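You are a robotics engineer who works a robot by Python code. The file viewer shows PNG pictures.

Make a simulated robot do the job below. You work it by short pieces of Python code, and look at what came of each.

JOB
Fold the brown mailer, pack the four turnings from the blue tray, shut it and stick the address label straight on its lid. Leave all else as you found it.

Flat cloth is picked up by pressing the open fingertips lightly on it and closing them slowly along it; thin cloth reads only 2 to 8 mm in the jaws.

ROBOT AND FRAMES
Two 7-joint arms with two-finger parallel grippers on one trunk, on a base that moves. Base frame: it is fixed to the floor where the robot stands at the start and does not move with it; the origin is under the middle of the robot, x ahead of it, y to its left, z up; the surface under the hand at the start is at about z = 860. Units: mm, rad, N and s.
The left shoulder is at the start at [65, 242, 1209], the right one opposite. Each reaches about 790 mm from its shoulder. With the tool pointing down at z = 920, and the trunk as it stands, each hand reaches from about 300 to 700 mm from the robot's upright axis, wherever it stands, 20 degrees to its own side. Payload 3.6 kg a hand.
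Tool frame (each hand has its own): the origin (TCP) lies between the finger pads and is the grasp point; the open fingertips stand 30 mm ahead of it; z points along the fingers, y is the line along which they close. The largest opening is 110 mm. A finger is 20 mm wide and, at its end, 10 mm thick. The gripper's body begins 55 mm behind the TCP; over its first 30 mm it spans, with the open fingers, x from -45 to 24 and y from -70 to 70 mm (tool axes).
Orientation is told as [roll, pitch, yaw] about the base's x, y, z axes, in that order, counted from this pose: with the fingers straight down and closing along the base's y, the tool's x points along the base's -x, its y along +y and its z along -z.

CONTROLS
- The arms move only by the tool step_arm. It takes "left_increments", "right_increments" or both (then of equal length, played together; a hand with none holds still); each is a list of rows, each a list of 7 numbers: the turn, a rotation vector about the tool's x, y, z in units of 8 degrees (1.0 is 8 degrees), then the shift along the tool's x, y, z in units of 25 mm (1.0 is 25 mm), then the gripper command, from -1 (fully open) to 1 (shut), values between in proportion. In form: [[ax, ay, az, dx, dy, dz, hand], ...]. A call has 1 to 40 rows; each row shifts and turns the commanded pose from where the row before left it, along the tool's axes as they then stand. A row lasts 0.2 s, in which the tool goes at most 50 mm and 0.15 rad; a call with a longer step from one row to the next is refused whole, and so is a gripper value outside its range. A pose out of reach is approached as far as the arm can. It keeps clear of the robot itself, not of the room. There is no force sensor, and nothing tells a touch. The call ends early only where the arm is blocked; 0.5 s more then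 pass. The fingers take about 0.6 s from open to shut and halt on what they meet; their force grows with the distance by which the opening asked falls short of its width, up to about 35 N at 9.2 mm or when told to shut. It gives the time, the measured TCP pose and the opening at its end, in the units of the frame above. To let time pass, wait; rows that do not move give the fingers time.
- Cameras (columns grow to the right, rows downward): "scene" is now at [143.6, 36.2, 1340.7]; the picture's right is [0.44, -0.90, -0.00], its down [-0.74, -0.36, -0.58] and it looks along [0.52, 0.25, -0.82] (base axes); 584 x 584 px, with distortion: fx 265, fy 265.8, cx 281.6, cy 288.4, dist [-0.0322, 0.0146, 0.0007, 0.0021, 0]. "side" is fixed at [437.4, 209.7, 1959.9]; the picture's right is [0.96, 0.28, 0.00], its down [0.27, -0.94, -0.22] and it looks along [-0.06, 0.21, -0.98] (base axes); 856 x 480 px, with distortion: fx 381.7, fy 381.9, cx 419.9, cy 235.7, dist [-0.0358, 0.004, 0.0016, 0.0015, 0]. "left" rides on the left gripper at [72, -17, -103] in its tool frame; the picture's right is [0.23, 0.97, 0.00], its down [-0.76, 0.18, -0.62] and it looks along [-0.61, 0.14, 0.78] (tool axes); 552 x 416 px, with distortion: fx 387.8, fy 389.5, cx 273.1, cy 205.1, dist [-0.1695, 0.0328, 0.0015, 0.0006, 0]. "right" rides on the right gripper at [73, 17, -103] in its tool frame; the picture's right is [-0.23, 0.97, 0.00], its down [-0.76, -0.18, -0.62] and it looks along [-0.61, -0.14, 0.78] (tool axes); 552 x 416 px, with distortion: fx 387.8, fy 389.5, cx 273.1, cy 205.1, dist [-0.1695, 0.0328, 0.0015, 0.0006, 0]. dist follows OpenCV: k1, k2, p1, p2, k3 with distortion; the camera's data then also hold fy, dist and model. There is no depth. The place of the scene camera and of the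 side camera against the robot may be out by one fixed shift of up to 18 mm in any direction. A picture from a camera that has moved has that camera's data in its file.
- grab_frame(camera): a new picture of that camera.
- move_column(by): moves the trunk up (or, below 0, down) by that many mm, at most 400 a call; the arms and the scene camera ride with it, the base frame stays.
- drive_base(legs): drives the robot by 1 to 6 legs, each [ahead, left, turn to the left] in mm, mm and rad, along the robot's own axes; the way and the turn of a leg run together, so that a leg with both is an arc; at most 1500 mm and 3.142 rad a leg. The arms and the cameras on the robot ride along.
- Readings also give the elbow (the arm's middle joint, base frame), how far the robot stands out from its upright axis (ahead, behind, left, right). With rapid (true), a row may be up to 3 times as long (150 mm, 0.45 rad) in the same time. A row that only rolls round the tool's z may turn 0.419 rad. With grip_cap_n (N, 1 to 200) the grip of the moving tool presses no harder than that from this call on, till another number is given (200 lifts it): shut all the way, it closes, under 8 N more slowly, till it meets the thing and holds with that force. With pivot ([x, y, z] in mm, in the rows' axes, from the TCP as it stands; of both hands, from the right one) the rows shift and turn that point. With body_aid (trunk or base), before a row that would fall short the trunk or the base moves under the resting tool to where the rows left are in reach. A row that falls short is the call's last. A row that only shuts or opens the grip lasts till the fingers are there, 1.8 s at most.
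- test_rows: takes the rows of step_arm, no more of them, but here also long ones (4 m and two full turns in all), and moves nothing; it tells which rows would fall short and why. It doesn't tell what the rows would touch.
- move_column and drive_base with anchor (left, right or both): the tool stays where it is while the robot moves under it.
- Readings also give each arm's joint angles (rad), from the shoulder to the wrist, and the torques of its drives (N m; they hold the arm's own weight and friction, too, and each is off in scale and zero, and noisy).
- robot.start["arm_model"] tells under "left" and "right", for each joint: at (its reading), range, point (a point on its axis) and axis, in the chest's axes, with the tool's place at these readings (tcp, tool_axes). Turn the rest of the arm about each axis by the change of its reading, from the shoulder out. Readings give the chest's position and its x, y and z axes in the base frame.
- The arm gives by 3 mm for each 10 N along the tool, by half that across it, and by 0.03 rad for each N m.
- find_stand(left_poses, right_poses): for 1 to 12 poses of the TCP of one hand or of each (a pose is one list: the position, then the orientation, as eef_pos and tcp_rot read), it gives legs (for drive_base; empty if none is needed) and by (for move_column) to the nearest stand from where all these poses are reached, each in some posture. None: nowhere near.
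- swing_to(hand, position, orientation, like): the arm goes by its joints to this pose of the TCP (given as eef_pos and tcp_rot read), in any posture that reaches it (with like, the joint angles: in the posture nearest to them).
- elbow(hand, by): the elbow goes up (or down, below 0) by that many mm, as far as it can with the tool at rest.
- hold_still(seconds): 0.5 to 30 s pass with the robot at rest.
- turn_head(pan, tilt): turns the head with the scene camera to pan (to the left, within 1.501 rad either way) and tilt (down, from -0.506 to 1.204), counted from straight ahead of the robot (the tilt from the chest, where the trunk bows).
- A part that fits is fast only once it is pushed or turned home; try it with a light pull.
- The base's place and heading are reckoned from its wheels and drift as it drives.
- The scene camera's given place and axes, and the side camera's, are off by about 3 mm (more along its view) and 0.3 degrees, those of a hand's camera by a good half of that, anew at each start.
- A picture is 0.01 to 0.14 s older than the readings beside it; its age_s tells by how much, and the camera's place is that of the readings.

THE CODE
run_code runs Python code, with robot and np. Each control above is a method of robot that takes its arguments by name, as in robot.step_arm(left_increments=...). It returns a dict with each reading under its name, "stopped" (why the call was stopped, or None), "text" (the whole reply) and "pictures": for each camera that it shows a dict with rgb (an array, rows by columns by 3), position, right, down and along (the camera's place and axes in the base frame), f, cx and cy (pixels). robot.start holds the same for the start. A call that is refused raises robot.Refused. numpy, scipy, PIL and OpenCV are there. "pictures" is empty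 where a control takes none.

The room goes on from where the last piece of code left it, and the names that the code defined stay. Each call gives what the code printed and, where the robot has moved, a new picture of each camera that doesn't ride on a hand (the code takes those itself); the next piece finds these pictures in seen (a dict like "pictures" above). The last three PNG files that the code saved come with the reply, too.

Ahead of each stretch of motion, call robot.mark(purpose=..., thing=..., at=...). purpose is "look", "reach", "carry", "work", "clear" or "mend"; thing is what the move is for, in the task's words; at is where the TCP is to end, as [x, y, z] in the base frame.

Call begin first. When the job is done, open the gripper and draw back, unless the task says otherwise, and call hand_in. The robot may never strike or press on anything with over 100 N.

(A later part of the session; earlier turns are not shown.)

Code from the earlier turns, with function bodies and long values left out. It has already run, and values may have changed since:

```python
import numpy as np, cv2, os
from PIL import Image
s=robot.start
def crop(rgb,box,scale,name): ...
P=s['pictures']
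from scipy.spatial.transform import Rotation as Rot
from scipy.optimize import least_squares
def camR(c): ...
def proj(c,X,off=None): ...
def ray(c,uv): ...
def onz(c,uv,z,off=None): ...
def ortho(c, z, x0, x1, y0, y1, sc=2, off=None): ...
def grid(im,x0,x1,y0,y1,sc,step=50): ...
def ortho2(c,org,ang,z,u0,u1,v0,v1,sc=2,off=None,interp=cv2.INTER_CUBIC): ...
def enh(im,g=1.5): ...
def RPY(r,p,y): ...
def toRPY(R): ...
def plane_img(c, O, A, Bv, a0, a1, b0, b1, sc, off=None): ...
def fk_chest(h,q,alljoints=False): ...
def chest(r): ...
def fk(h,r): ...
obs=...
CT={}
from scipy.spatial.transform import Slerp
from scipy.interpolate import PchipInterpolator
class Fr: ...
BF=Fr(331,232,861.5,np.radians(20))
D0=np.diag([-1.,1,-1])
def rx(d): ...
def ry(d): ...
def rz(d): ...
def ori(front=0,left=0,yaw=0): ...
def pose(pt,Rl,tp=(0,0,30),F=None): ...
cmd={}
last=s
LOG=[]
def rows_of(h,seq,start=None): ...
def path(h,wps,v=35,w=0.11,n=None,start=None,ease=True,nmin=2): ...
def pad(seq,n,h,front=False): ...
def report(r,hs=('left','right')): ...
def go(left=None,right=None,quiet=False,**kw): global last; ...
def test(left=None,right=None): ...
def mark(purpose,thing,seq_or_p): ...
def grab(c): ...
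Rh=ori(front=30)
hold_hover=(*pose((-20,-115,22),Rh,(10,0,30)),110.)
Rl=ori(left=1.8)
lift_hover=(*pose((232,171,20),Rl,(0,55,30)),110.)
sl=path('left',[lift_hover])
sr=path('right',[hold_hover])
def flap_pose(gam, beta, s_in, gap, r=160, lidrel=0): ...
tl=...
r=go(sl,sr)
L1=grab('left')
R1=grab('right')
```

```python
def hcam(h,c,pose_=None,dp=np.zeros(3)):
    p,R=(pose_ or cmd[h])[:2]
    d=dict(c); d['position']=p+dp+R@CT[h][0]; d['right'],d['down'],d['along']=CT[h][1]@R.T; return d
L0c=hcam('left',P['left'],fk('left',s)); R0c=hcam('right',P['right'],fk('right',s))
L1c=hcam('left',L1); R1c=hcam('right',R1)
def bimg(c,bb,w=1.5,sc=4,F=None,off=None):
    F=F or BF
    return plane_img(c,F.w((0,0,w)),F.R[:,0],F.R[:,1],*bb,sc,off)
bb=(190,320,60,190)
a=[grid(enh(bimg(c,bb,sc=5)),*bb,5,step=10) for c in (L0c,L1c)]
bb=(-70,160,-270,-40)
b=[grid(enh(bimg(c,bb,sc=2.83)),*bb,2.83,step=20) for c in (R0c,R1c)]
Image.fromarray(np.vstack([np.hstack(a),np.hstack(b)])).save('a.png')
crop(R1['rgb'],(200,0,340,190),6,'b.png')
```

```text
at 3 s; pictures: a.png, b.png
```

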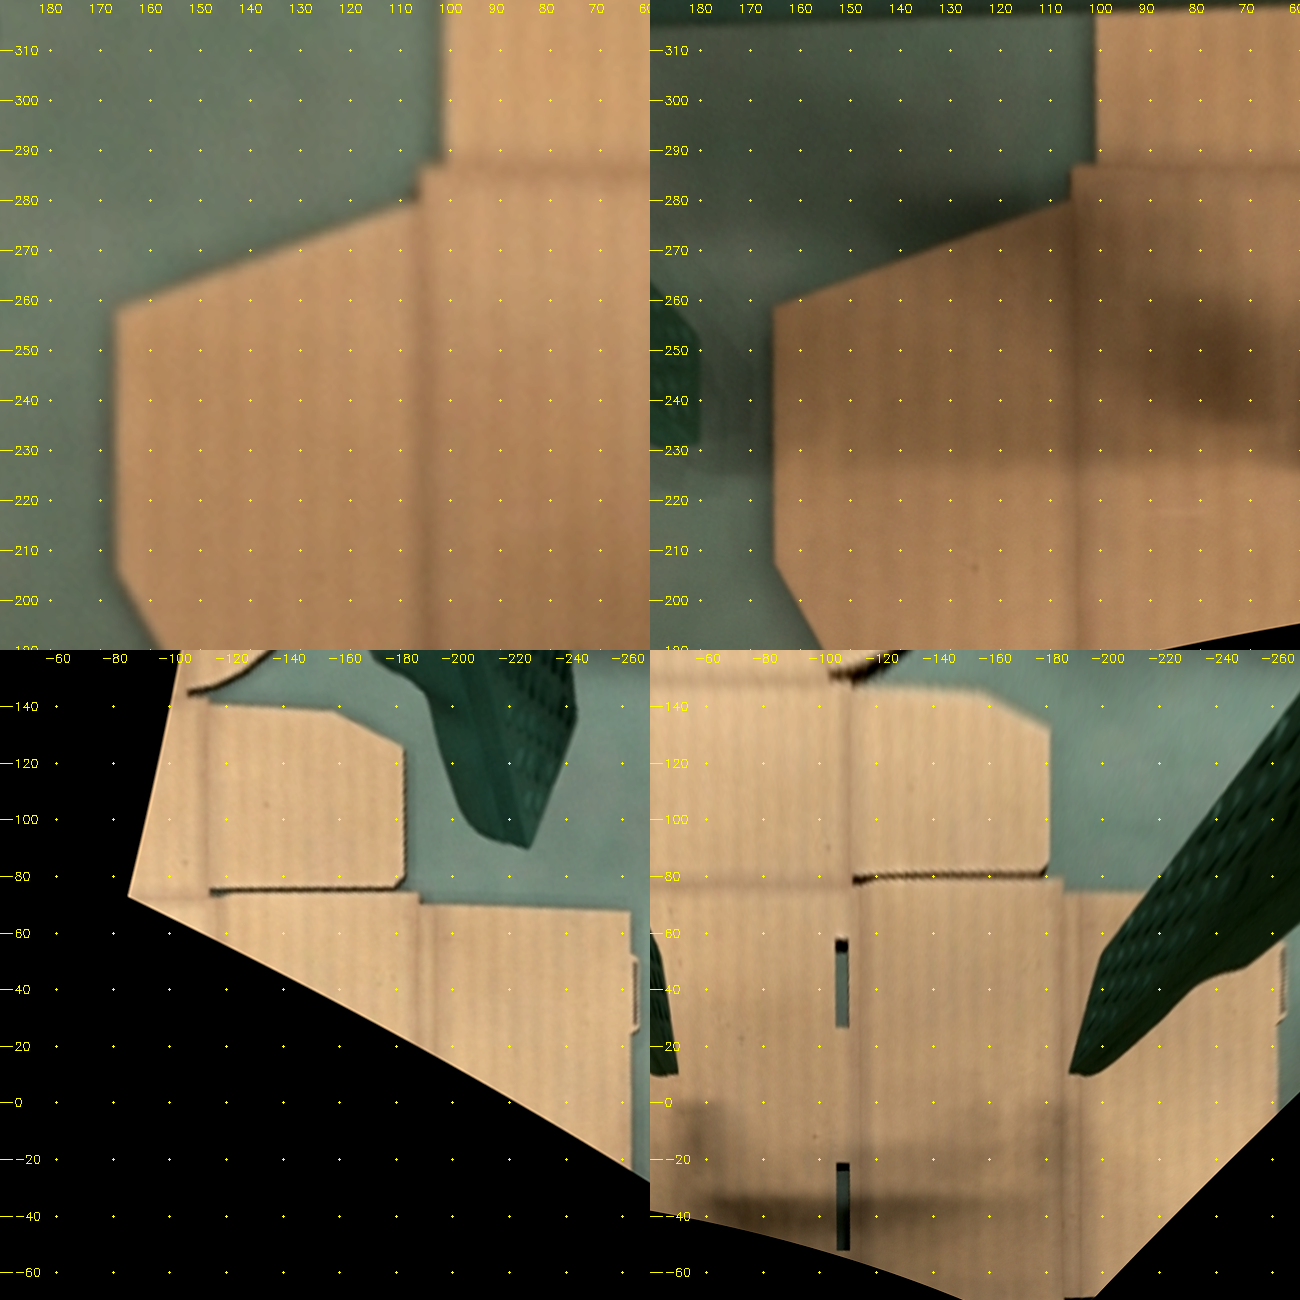

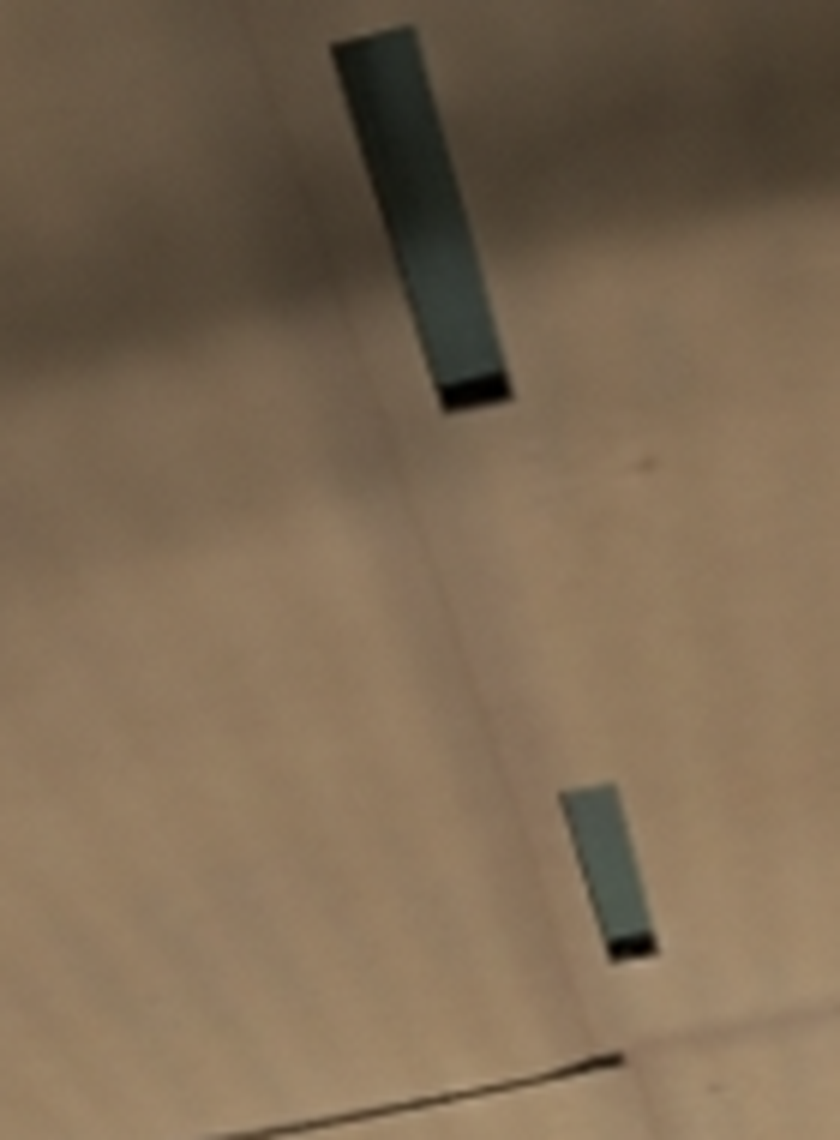

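```python
sr=path('right',[(*pose((-20,-115,-0.8),Rh,(10,0,30)),110.)],n=5)
sl=path('left',[(*pose((232,170,-2),Rl,(0,55,30)),110.)],n=5)
hovL,hovR=list(cmd['left']),list(cmd['right'])
mark('reach','brown mailer',sl)
r=go(sl,sr)
L2=grab('left'); R2=grab('right')
Image.fromarray(np.hstack([L2['rgb'],R2['rgb']])).save('a.png')
print(r['left_joint torques'],LOG[-2][0]['left_joint torques'])
print(r['right_joint torques'],LOG[-2][0]['right_joint torques'])
L2c=hcam('left',L2); R2c=hcam('right',R2)
bb=(190,320,60,190)
a=[grid(enh(bimg(c,bb,sc=5)),*bb,5,step=10) for c in (L1c,L2c)]
bb=(-60,100,-190,-30)
b=[grid(enh(bimg(c,bb,sc=650/160,w=3)),*bb,650/160,step=20) for c in (R1c,R2c)]
Image.fromarray(np.vstack([np.hstack(a),np.hstack(b)])).save('b.png')
```

```text
t 4.7 rows 5
left cmd tip [232.  115.   -0.3] | eef-cmd [0.6 0.7 0.8] fk-cmd [0.6 1.1 1.5] rot [ 0.2 -0.2 -0.1] open 109.9 q [1.169, 1.026, -1.194, 1.405, 1.866, -1.714, 1.211] elbow [ -6. 283. 265.]
right cmd tip [ -11.3 -115.     4.2] | eef-cmd [ 1.3 -0.2  1.4] fk-cmd [1.  0.6 3.1] rot [ 0.1  0.1 -0. ] open 109.6 q [1.735, -0.237, -2.096, 1.861, -2.662, 1.445, -1.546] elbow [ -98. -365.  344.]
[12.8, 4.57, 5.46, 1.03, 0.04, -0.01, -0.02] [13.6, 4.93, 6.54, 1.69, 0.05, -0.05, 0.03]
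[7.23, 2.41, 2.59, -0.9, 0.15, 0.0, -0.06] [9.7, 1.58, 4.23, -0.91, -0.18, 0.0, -0.13]
at 5 s; pictures: scene, side, a.png, b.png
```

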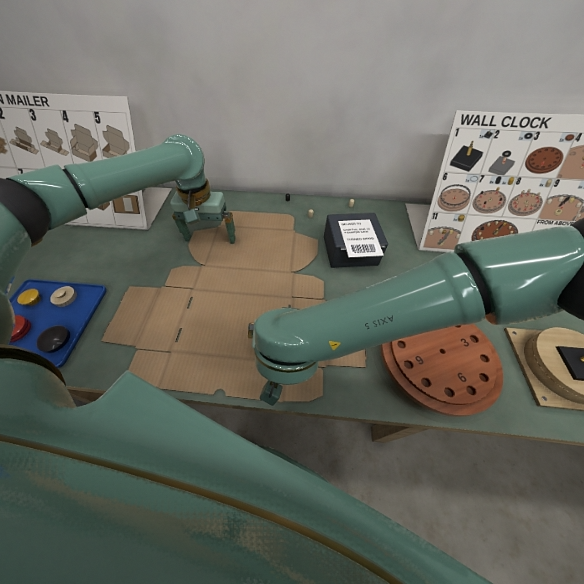

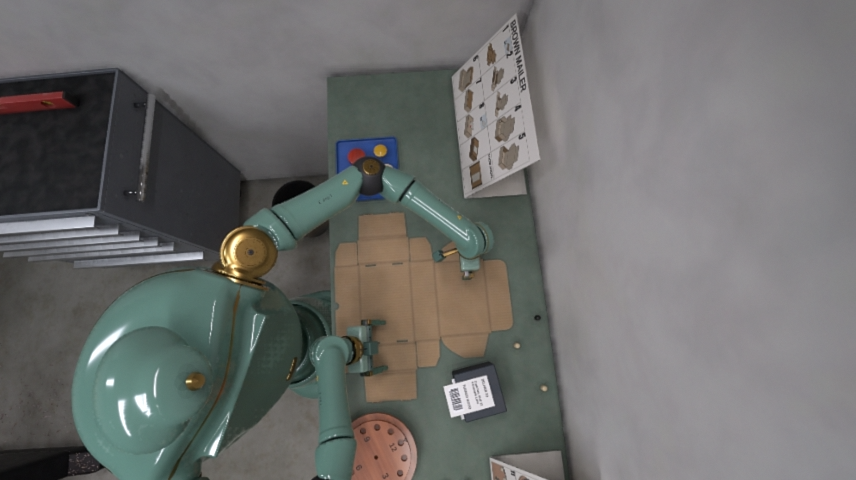

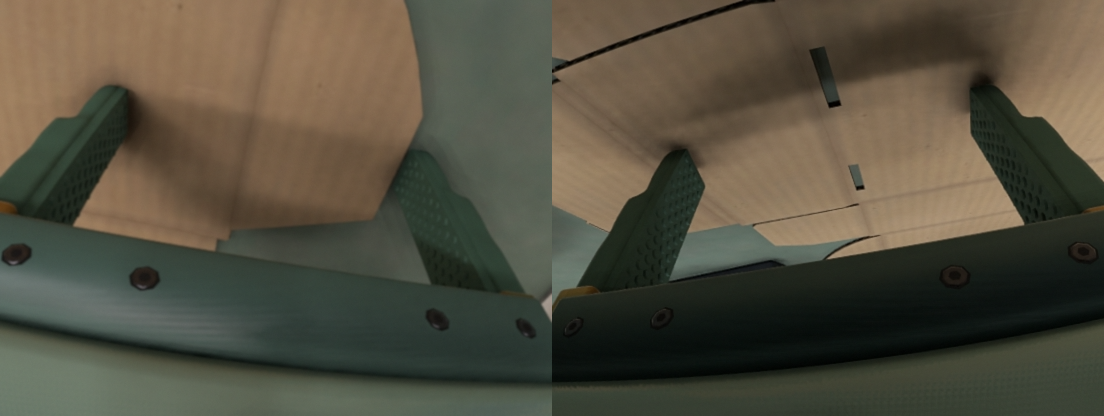

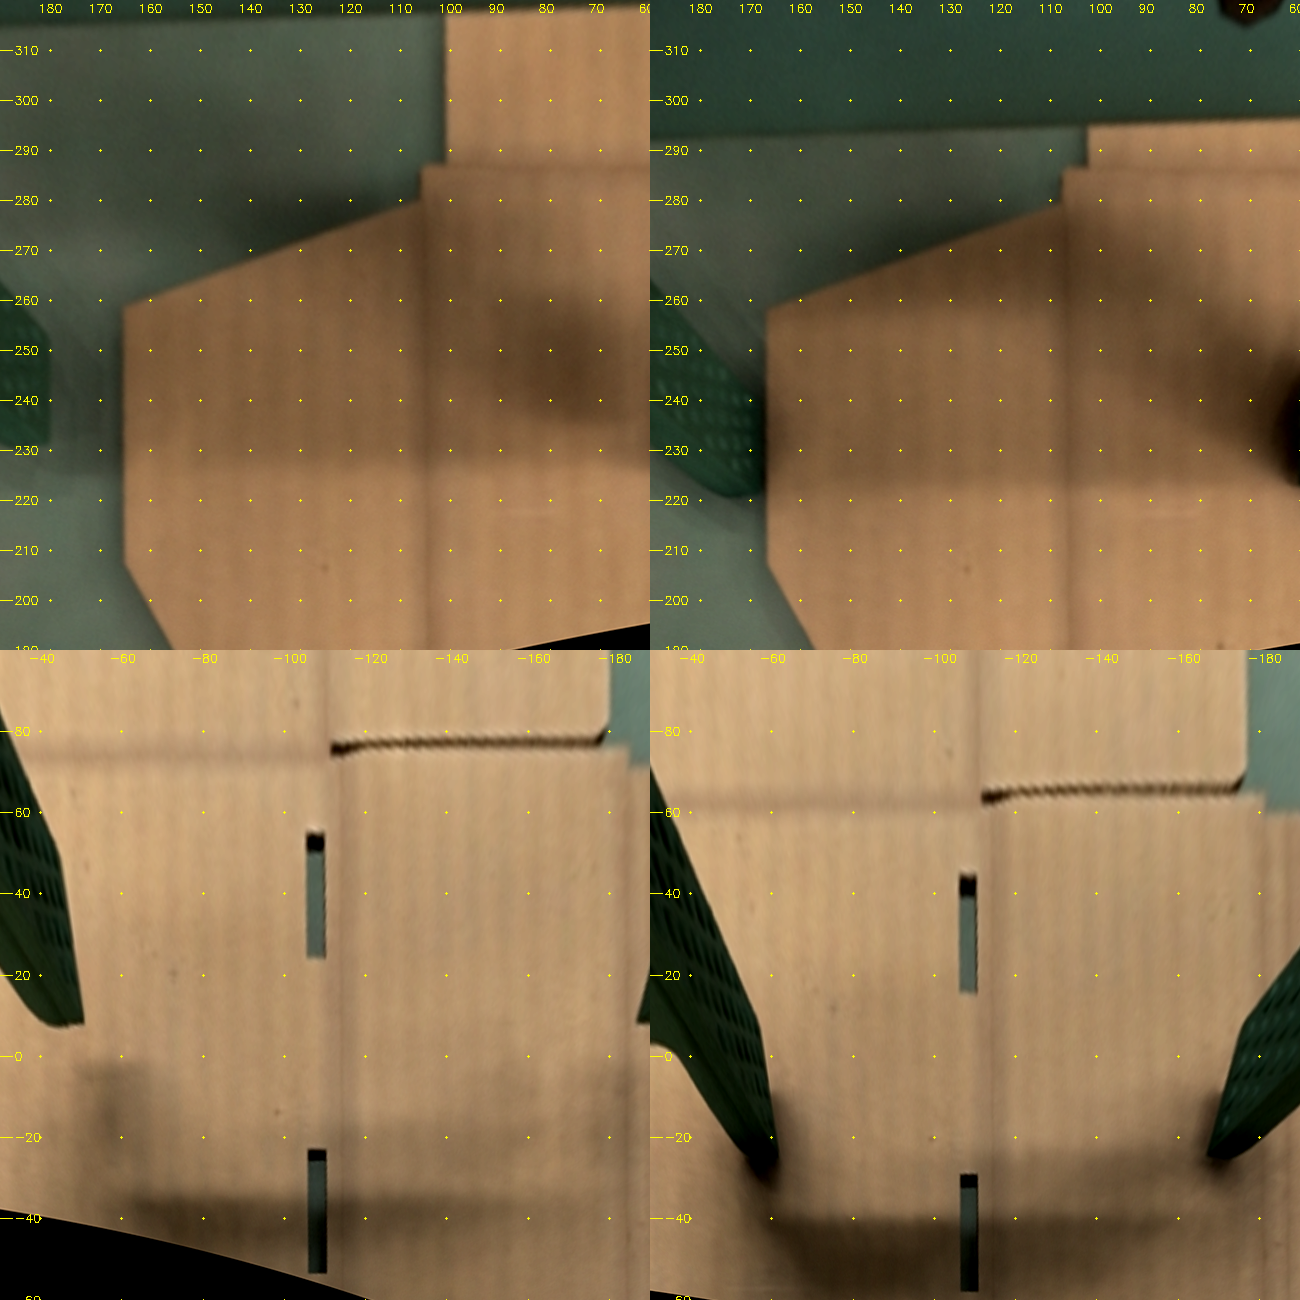

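```python
CH0=(np.mean([np.array(x['chest position']) for x in [s]+[l[0] for l in LOG]],0),chest(s)[1])
def fkf(h,r):
    p,R=fk_chest(h,r[h+'_joint angles']); return CH0[0]+CH0[1]@p,CH0[1]@R
for h in ('left','right'):
    for r_,c_ in LOG:
        p,R=fkf(h,r_); print(h,((p-c_[h][0])@BF.R).round(2),np.degrees(Rot.from_matrix(R@c_[h][1].T).as_rotvec()@BF.R).round(2),r_['chest position'])
def bandp(im,s1=1.2,s2=6):
    g=np.log(im.astype(np.float32).sum(2)+10)
    return cv2.GaussianBlur(g,(0,0),s1)-cv2.GaussianBlur(g,(0,0),s2)
def align(h,cref,c2,pose2,bb,w,mask,sc=2.5,dof=6,x0=None):
    ref=bandp(bimg(cref,bb,w,sc))
    c2=dict(c2); c2['rgb']=c2['rgb'].astype(np.float32)
    def mk(x):
        x=np.r_[x,np.zeros(6-len(x))]
        return hcam(h,c2,(pose2[0]+BF.R@x[:3],Rot.from_rotvec(BF.R@np.radians(x[3:]/3)).as_matrix()@pose2[1]))
    def f(x): return (bandp(bimg(mk(x),bb,w,sc))-ref)[mask]
    x=np.zeros(dof) if x0 is None else np.array(x0,float)
    for it in range(25):
        e=f(x); J=np.stack([(f(x+np.eye(dof)[i]*.15)-f(x-np.eye(dof)[i]*.15))/.3 for i in range(dof)],1)
        dx=-np.linalg.lstsq(J,e,rcond=None)[0]; x=x+np.clip(dx,-.7,.7)
        if np.abs(dx).max()<.005: break
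    y=x.copy(); y[3:]/=3
    return y,e.std(),ref[mask].std()
def mkmask(bb,sc,fn):
    us=bb[1]-(np.arange(int((bb[1]-bb[0])*sc))+.5)/sc; vs=bb[3]-(np.arange(int((bb[3]-bb[2])*sc))+.5)/sc
    U,V=np.meshgrid(us,vs,indexing='ij'); return fn(U,V)
bb=(190,300,60,190)
m=mkmask(bb,2.5,lambda U,V:(U>197)&(U<289)&(V>82)&(V<172)&~((V>158)&(U>214)&(U<255)))
for dof in (3,6): print(align('left',L1c,L2,cmd['left'],bb,1.5,m,dof=dof,x0=[.5,-1,1,0,0,0][:dof]))
bb=(-60,100,-190,-30)
m=mkmask(bb,2.5,lambda U,V:(U>-55)&(U<92)&(V>-185)&(V<-70)&((U>45)|(V>-150)))
for dof in (3,6): print(align('right',R1c,R2,cmd['right'],bb,3,m,dof=dof,x0=[0,1,3.6,0,0,0][:dof]))
```

```text
left [-0.24  2.38  1.94] [ 0.08 -0.09 -0.09] [46.5, 1.2, 1211.4]
left [0.78 0.62 1.32] [ 0.27 -0.11 -0.14] [45.3, 1.1, 1211.6]
right [ 0.55 -0.64 -0.76] [-0.11  0.16 -0.12] [46.5, 1.2, 1211.4]
right [1.14 0.07 3.06] [ 0.    0.02 -0.02] [45.3, 1.1, 1211.6]
code14:9: RuntimeWarning: invalid value encountered in log
  g=np.log(im.astype(np.float32).sum(2)+10)
(array([ 0.27, -1.66,  0.43]), np.float32(0.012174067), np.float32(0.026083129))
(array([ 0.58, -1.62,  0.61, -0.13,  0.38,  0.03]), np.float32(0.012152976), np.float32(0.026083129))
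Traceback (most recent call last):
  File "code14", line 33, in <module>
    for dof in (3,6): print(align('right',R1c,R2,cmd['right'],bb,3,m,dof=dof,x0=[0,1,3.6,0,0,0][:dof]))
                            ~~~~~^^^^^^^^^^^^^^^^^^^^^^^^^^^^^^^^^^^^^^^^^^^^^^^^^^^^^^^^^^^^^^^^^^^^^
  File "code14", line 21, in align
    dx=-np.linalg.lstsq(J,e,rcond=None)[0]; x=x+np.clip(dx,-.7,.7)
        ~~~~~~~~~~~~~~~^^^^^^^^^^^^^^^^
numpy.linalg.LinAlgError: SVD did not converge in Linear Least Squares
at 5 s; pictures: none, as the robot has not moved
```

```python
def bandp(im,s1=1.2,s2=6):
    g=np.log(np.maximum(im.astype(np.float32).sum(2),0)+10)
    return cv2.GaussianBlur(g,(0,0),s1)-cv2.GaussianBlur(g,(0,0),s2)
for dof in (3,6): print(align('right',R1c,R2,cmd['right'],bb,3,m,dof=dof,x0=[0,1,3.6,0,0,0][:dof]))
def jac(h,r,tp):
    p,R,J=fk_chest(h,r[h+'_joint angles'],True); cR=chest(r)[1]; x=p+R@np.array(tp,float)
    return np.array([BF.R.T@cR@np.cross(a,x-c)/1000 for c,a in J])
for h,tp in (('left',(0,60,30)),('right',(10,0,30))):
    J=jac(h,LOG[-1][0],tp); dt=np.array(LOG[-1][0][h+'_joint torques'])-LOG[-2][0][h+'_joint torques']
    F=-np.linalg.lstsq(J,dt,rcond=None)[0]; print(h,F,dt+J@F); print(J.T)
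for i in range(4):
    r=robot.grab_frame(camera='left'); print({k:v for k,v in r.items() if 'torq' in k or 'eef' in k or k=='time_s'}, r['pictures']['left']['position'])
L2b=r['pictures']['left']
crop(L2b['rgb'],(370,120,470,220),9,'a.png')
```

```text
(array([0.13, 1.05, 4.57]), np.float32(0.09369314), np.float32(0.12363809))
(array([-0.09,  0.89,  4.71,  0.25, -0.  ,  0.07]), np.float32(0.09320589), np.float32(0.12363809))
left [-1.83 -0.39  3.9 ] [ 0.31 -0.12 -0.4  -0.2   0.16 -0.13  0.06]
[[ 0.33 -0.    0.21 -0.07 -0.15  0.04 -0.06]
 [-0.12  0.58 -0.12 -0.29 -0.17 -0.18  0.  ]
 [ 0.42  0.12  0.26  0.05 -0.04 -0.04 -0.  ]]
right [-0.86  0.06  7.62] [-0.56  0.7   0.5   0.09 -0.19  0.    0.07]
[[ 0.32  0.24  0.03 -0.39 -0.17  0.   -0.  ]
 [-0.12 -0.38  0.36  0.08 -0.08 -0.19  0.01]
 [ 0.29  0.01  0.28 -0.03 -0.09  0.   -0.  ]]
{} [445.7 383.9 995.5]
{} [445.7 383.9 995.5]
{} [445.7 383.9 995.5]
{} [445.7 383.9 995.5]
at 5 s; pictures: a.png
```

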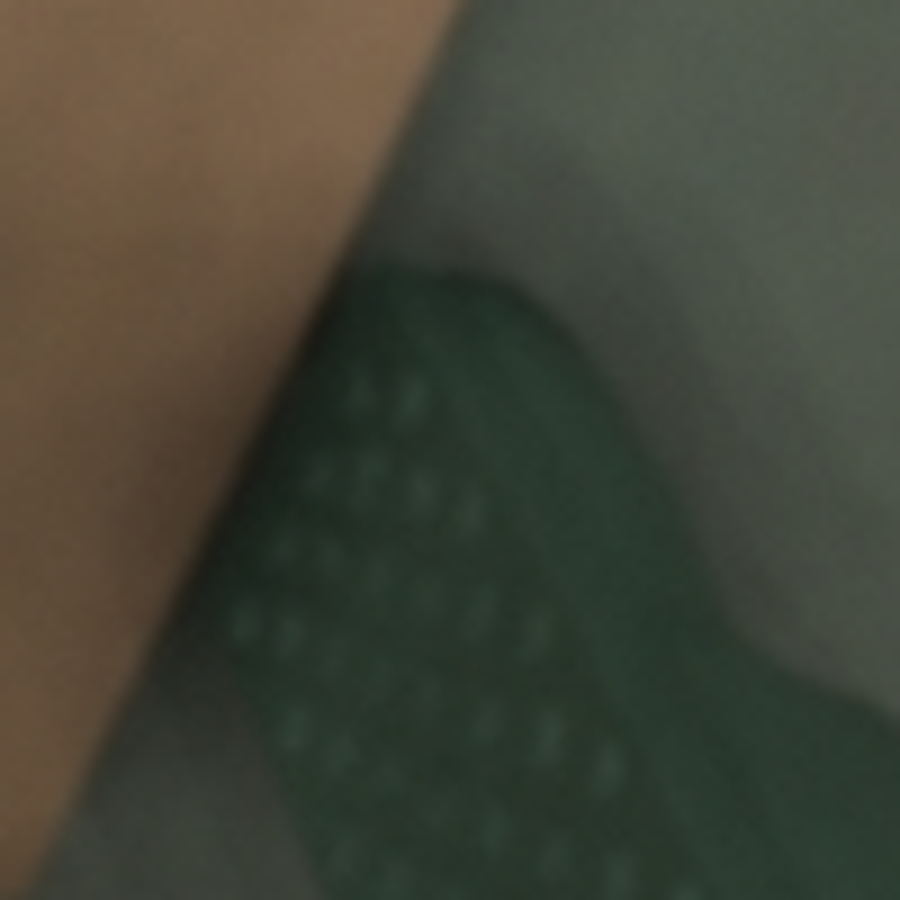

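```python
def arc_lift(c,L,w0,al,u,Rfun,tp,g=110.,sgn=1):
    return [(*pose((u,c+sgn*L*np.cos(np.radians(a)),w0+L*np.sin(np.radians(a))),Rfun(a),tp),g) for a in al]
sl=[(*pose((232,v,-2.2),Rl,(0,55,30)),110.) for v in (167,164,161.5,161)]
sl+=arc_lift(100.5,60.5,-1.4,[2,5,9,14,20,27,35,43,51,58,64,68,70],232,lambda a:Rl,(0,55,30))
sr=path('right',[(*pose((-20,-115,-2),Rh,(10,0,30)),110.)],n=2)
mark('work','brown mailer (lid flap)',sl)
r=go(sl,sr)
L3=grab('left'); Image.fromarray(L3['rgb']).resize((1104,832),Image.LANCZOS).save('a.png')
```

```text
t 8.9 rows 17
left cmd tip [232.   66.2  57.2] | eef-cmd [-0.1 -0.  -0.1] fk-cmd [-0.2  1.2  0.1] rot [ 0.1 -0.2 -0.1] open 109.9 q [1.307, 0.969, -1.215, 1.473, 1.977, -1.888, 1.417] elbow [ 13. 260. 280.]
right cmd tip [ -11.3 -115.     3. ] | eef-cmd [ 0.1 -0.8  3.8] fk-cmd [ 1.2 -0.1  4.3] rot [-0.  -0.  -0.5] open 109.8 q [1.735, -0.237, -2.096, 1.862, -2.665, 1.45, -1.539] elbow [ -98. -365.  344.]
at 9 s; pictures: scene, side, a.png
```

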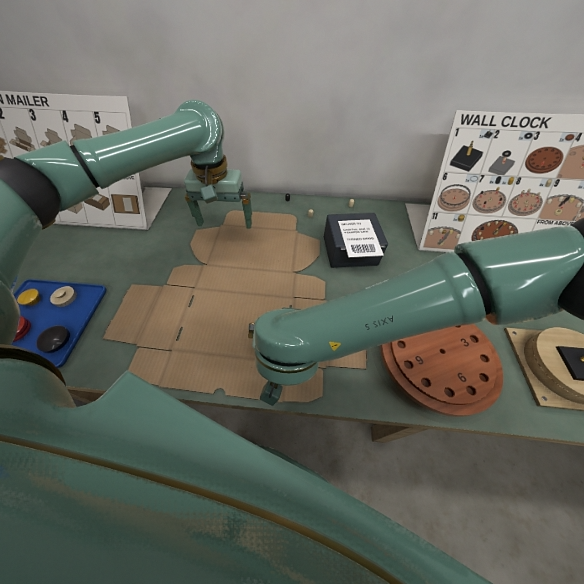

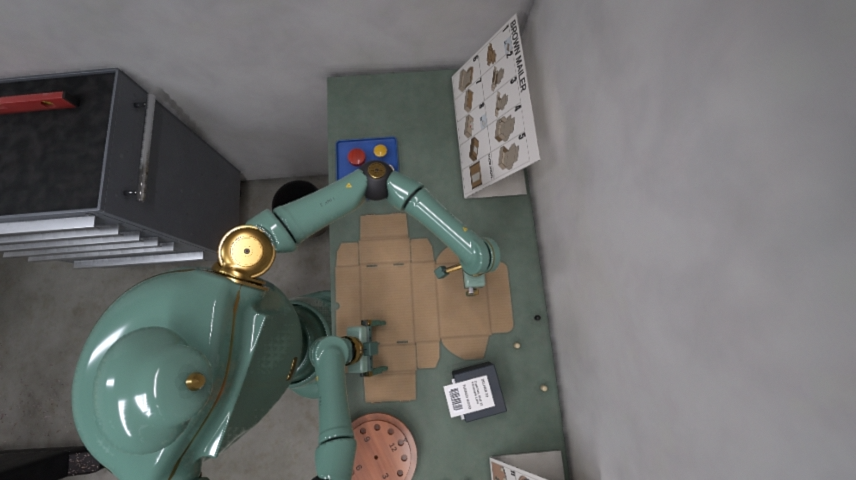

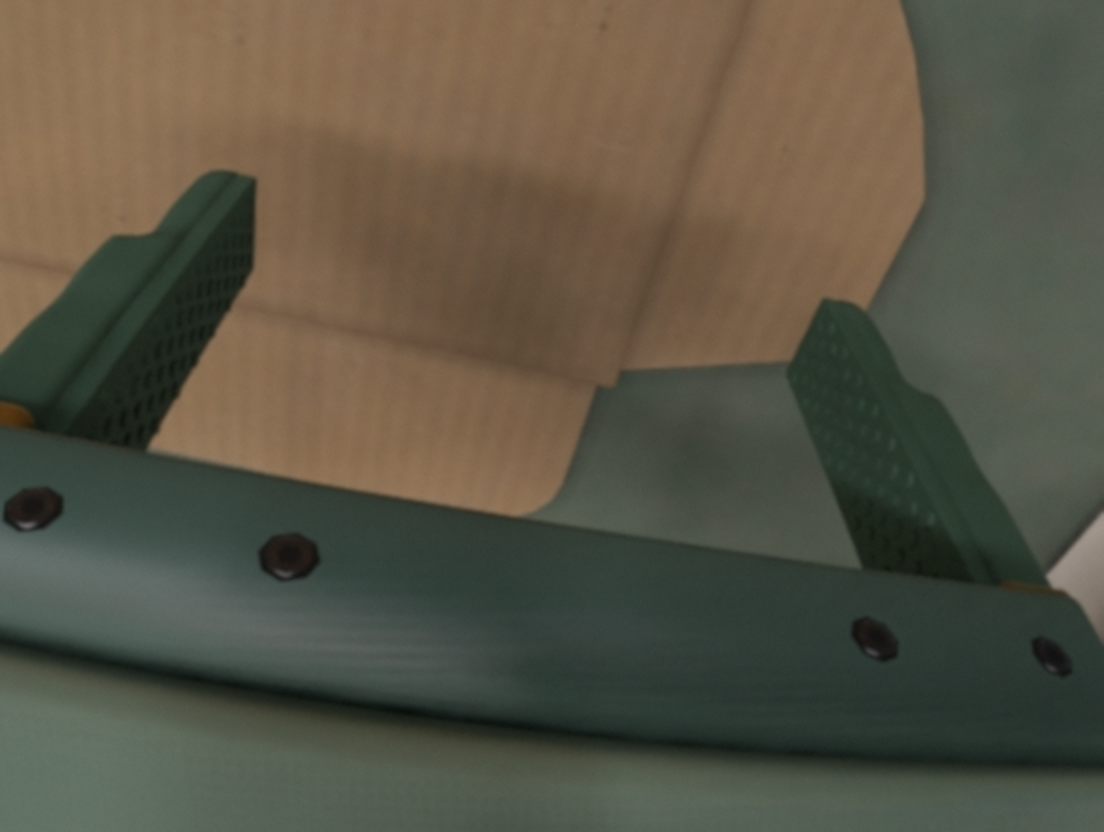

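```python
L3c=hcam('left',L3)
bb=(190,320,60,190)
a=[grid(enh(bimg(c,bb,sc=5)),*bb,5,step=10) for c in (L1c,L3c)]
Image.fromarray(np.hstack(a)).save('a.png')
R3=grab('right'); Image.fromarray(np.hstack([R2['rgb'],R3['rgb']])).save('b.png')
print(last['right_joint torques'])
```

```text
[7.15, 0.42, 2.69, -0.38, 0.05, -0.4, -0.27]
at 9 s; pictures: a.png, b.png
```

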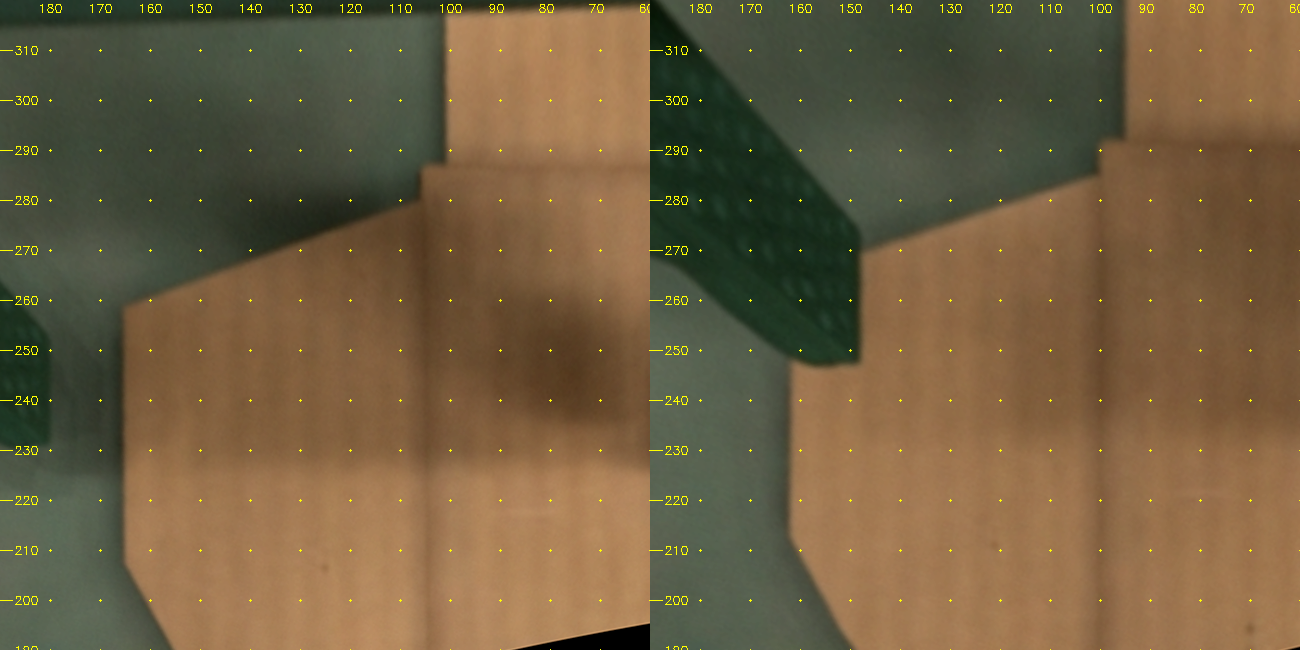

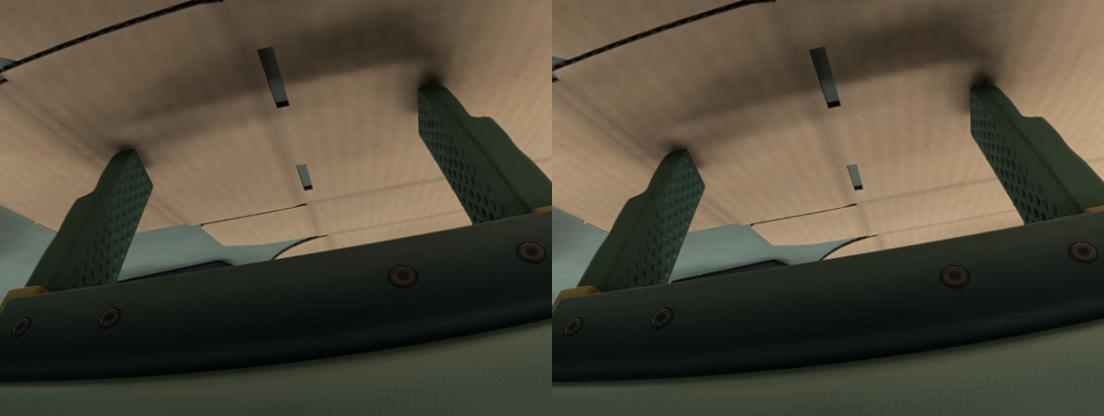

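```python
def pinch_pose(al,Wact,c,L,w0,u,yaw=0,sgn=1,dn_out=2.6,dn_in=5.4,t=2.0):
    # outer pad's tip edge on the arc about the crease (v=c); inner fingertip on the card
    a=np.radians(al); E=np.array([c+sgn*L*np.cos(a),w0+L*np.sin(a)-dn_out])
    f=lambda r:E[1]-(Wact+7)*np.sin(r)+3*np.cos(r)-3-(w0+t-dn_in)
    from scipy.optimize import brentq
    rho=np.degrees(brentq(f,-.2,1.4))
    return pose((u,*E),ori(left=-sgn*rho,yaw=yaw),(0,sgn*Wact/2,30)),rho
R0_=ori(left=0.25,yaw=-.9)
down=(*pose((235,164.5,-4.4),R0_,(0,55,30)),110.)
pre=(*pose((235,165,12),R0_,(0,55,30)),110.)
sl=path('left',[pre,down],v=18)
mark('mend','brown mailer (lid flap)',sl)
r=go(sl)
L4=grab('left'); L4c=hcam('left',L4,fkf('left',r))
bb=(190,300,45,190)
Image.fromarray(np.hstack([grid(enh(bimg(hcam('left',L4,dp=np.array([0,0,3.8])),bb,w=.8,sc=5)),*bb,5,step=10)])).save('a.png')
print(r['left_joint torques'])
for al in (0,4,9,15,22,30,45,66): print(al,pinch_pose(al,100,100.5,60.8,-1.2,235)[1])
```

```text
t 10.6 rows 7
left cmd tip [234.1 109.5  -4.2] | eef-cmd [0.7 0.7 5. ] fk-cmd [-0.1  3.   6. ] rot [-0.4 -0.2 -0. ] open 109.5 q [1.176, 1.002, -1.194, 1.386, 1.857, -1.735, 1.211] elbow [ -1. 275. 260.]
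[9.44, 3.13, 4.32, 1.25, 0.16, 0.23, 0.01]
0 0.4283387590050102
4 2.6986471423790346
9 5.5224843553430665
15 8.870896594063455
22 12.688622334706773
30 16.880748629214438
45 24.006893906952993
66 31.496380733756272
at 11 s; pictures: scene, side, a.png
```

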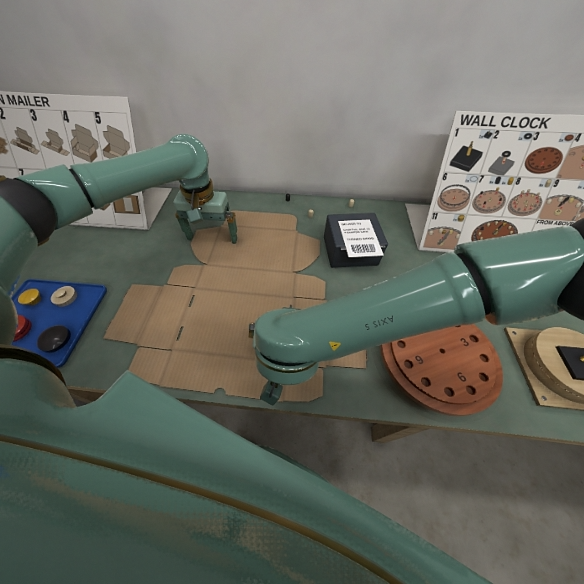

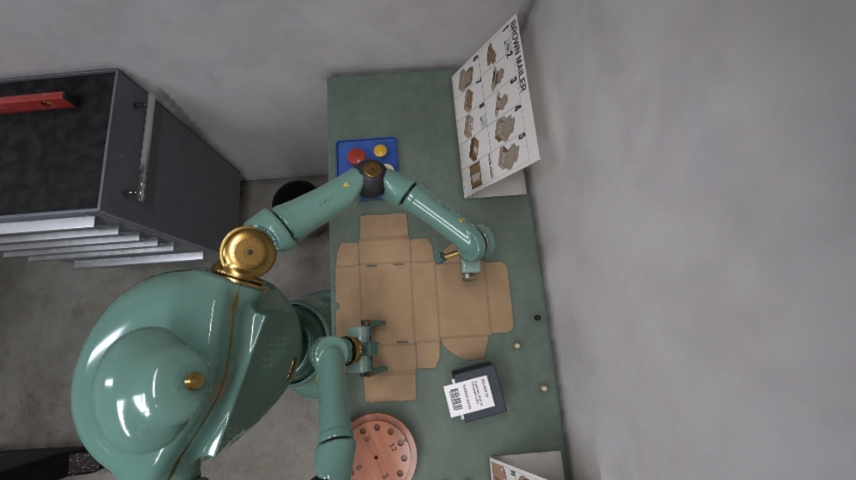

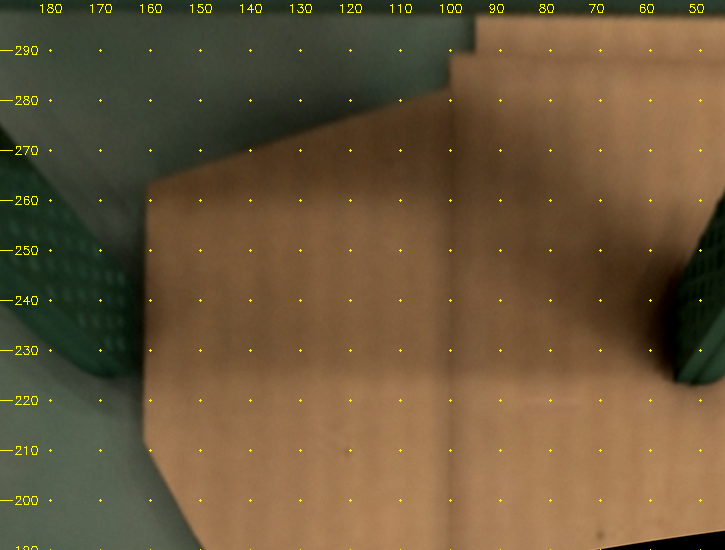

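```python
p,R=fkf('left',last); print('actual outer',BF.l(p+R@[0,55,30]),'inner',BF.l(p+R@[0,-55,30]))
p,R=fkf('left',LOG[1][0]); print('first touch outer',BF.l(p+R@[0,55,30]),'inner',BF.l(p+R@[0,-55,30]))
Rq=ori(left=0.9,yaw=-.9)
sl=[(*pose((235,163.5,-4.4),Rq,(0,54,30)),110.),(*pose((235,161.3,-4.4),Rq,(0,51.75,30)),101.),(*pose((235,161.0,-4.4),Rq,(0,51.75,30)),101.),(*pose((235,161.0,-4.4),Rq,(0,51.75,30)),101.)]
for al,W in ((1.5,101),(4,101),(7,97.5),(11,97.5),(16,97.5),(22,94),(24,94)):
    (p,R),rho=pinch_pose(al,W+2.5,100.2,60.8,-0.6,235,yaw=-.9); sl.append((p,R,float(W)))
mark('work','brown mailer (lid flap)',sl)
r=go(sl)
L5=grab('left'); Image.fromarray(L5['rgb']).resize((1104,832),Image.LANCZOS).save('a.png')
print(r['left_joint torques'])
```

```text
actual outer [237.19 166.88  -0.01] inner [235.36  56.9    1.29]
first touch outer [232.97 170.77  -0.43] inner [232.7   60.81   2.52]
t 13.3 rows 11
left cmd tip [234.3 109.    9.7] | eef-cmd [1.8 1.4 3.4] fk-cmd [1.3 0.4 3.8] rot [-1.  -0.2  0.1] open 95.9 q [1.279, 0.909, -1.307, 1.395, 1.826, -1.984, 1.461] elbow [ 19. 246. 270.]
[9.22, 1.6, 2.71, 1.54, 0.38, 0.08, -0.03]
at 13 s; pictures: scene, side, a.png
```

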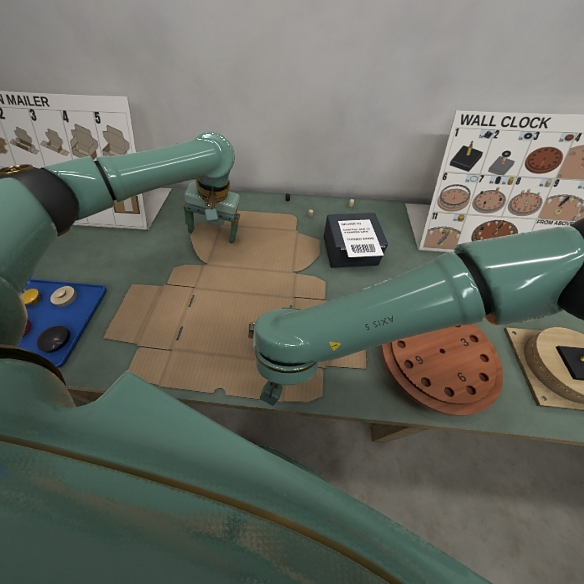

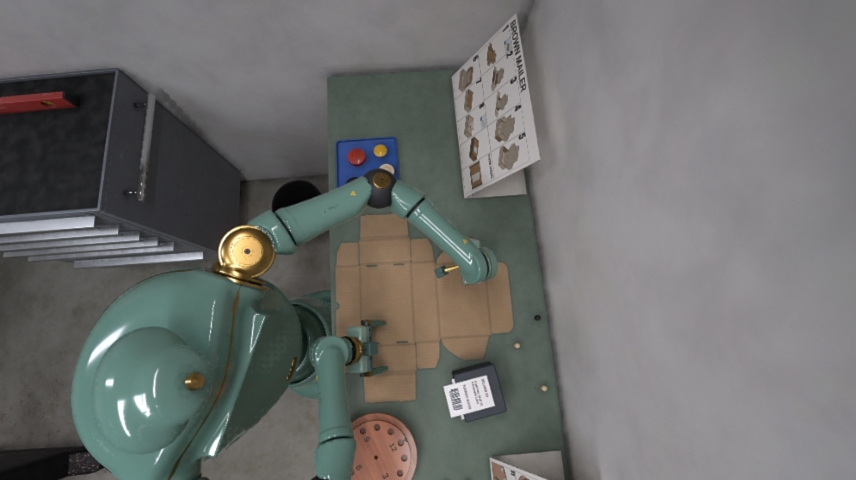

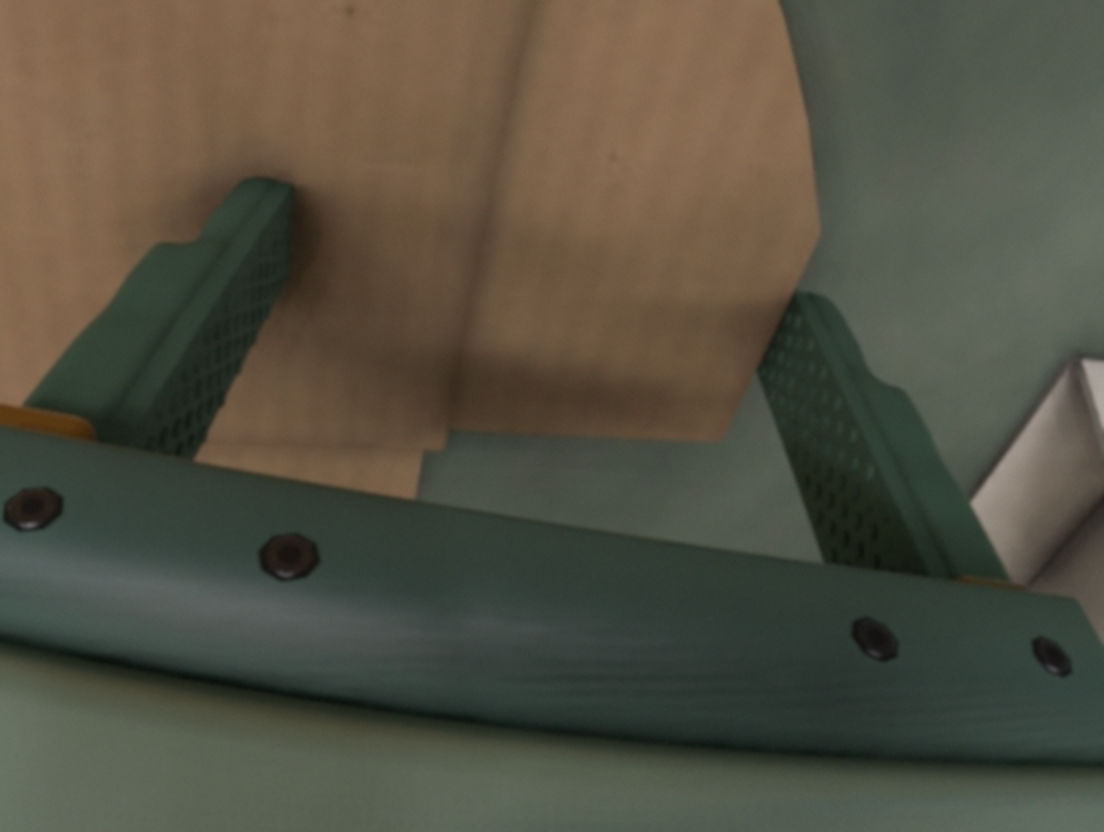

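```python
sl=[]
for al,W in ((29,90.5),(36,90.5),(43,87),(50,83.5),(57,80),(63,76.5),(66,76.5)):
    (p,R),rho=pinch_pose(al,W+1.5,100.2,60.8,-0.6,235,yaw=-.9); sl.append((p,R,float(W)))
mark('work','brown mailer (lid flap)',sl)
r=go(sl)
L6=grab('left'); L6c=hcam('left',L6,fkf('left',r))
w1=(*pose((235,150,50),ori(left=-18,yaw=-.9),(0,48,30)),96.)
w2=(*pose((235,172,38),ori(left=5,yaw=-.9),(0,45,30)),90.)
sl=path('left',[w1,w2])
mark('reach','brown mailer (lid flap)',sl)
r=go(sl)
L7=grab('left'); L7c=hcam('left',L7,fkf('left',r))
Image.fromarray(np.hstack([L6['rgb'],L7['rgb']])).save('a.png')
```

```text
t 14.9 rows 7
left cmd tip [234.5  95.4  26.8] | eef-cmd [0.1 2.7 4.7] fk-cmd [0.3 2.2 4.6] rot [ 0.  -0.2  0.3] open 74.6 q [1.422, 0.637, -1.599, 1.225, 1.946, -2.442, 1.873] elbow [ 51. 168. 274.]
STOPPED stopped in row 3 (left hand): the arm was blocked; the commanded pose is now the measured one
time_s: 15.8
left_eef_pos: [525.1, 389.0, 916.9]
left_tcp_rot: [0.648, -0.001, 0.335]
left_gripper_width: 83.0
left_joint angles: [1.419, 0.686, -1.56, 1.274, 1.934, -2.398, 1.831]
left_joint torques: [15.58, 1.24, 5.43, 0.53, -0.39, -0.4, 0.04]
left_elbow: [315.9, 415.4, 1136.8]
right_eef_pos: [345.8, 113.9, 894.5]
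right_tcp_rot: [0.001, -0.527, 0.342]
right_gripper_width: 109.9
right_joint angles: [1.738, -0.239, -2.098, 1.866, -2.667, 1.452, -1.536]
right_joint torques: [8.75, 1.8, 4.38, -0.04, -0.13, -0.09, -0.08]
right_elbow: [358.1, -143.8, 1205.7]
left joints allow a turn about the tool's z of: [4.887, -1.222]
trunk travel left (down, up): [-324.0, 439.0]
robot x, y, heading: [0.8, -1.0, -0.0]
stands out: [612.0, 273.0, 482.0, 306.0]
chest position: [46.1, -1.3, 1210.3]
chest axes: [[0.9919, -0.0005, -0.1269], [0.0005, 1.0, 0.0], [0.1269, 0.0, 0.9919]]
head pan, tilt: [0.45, 0.955]
stopped in row 3 (left hand): the arm was blocked; the commanded pose is now the measured one
t 15.8 rows 10
left cmd tip [234.3 127.2  41.9] | eef-cmd [  1.8 -48.6 -16.4] fk-cmd [  1.3 -49.1 -15.2] rot [42.1 -0.7  0.1] open 83.0 q [1.419, 0.686, -1.56, 1.274, 1.934, -2.398, 1.831] elbow [ 49. 178. 275.]
at 16 s; pictures: scene, side, a.png
```

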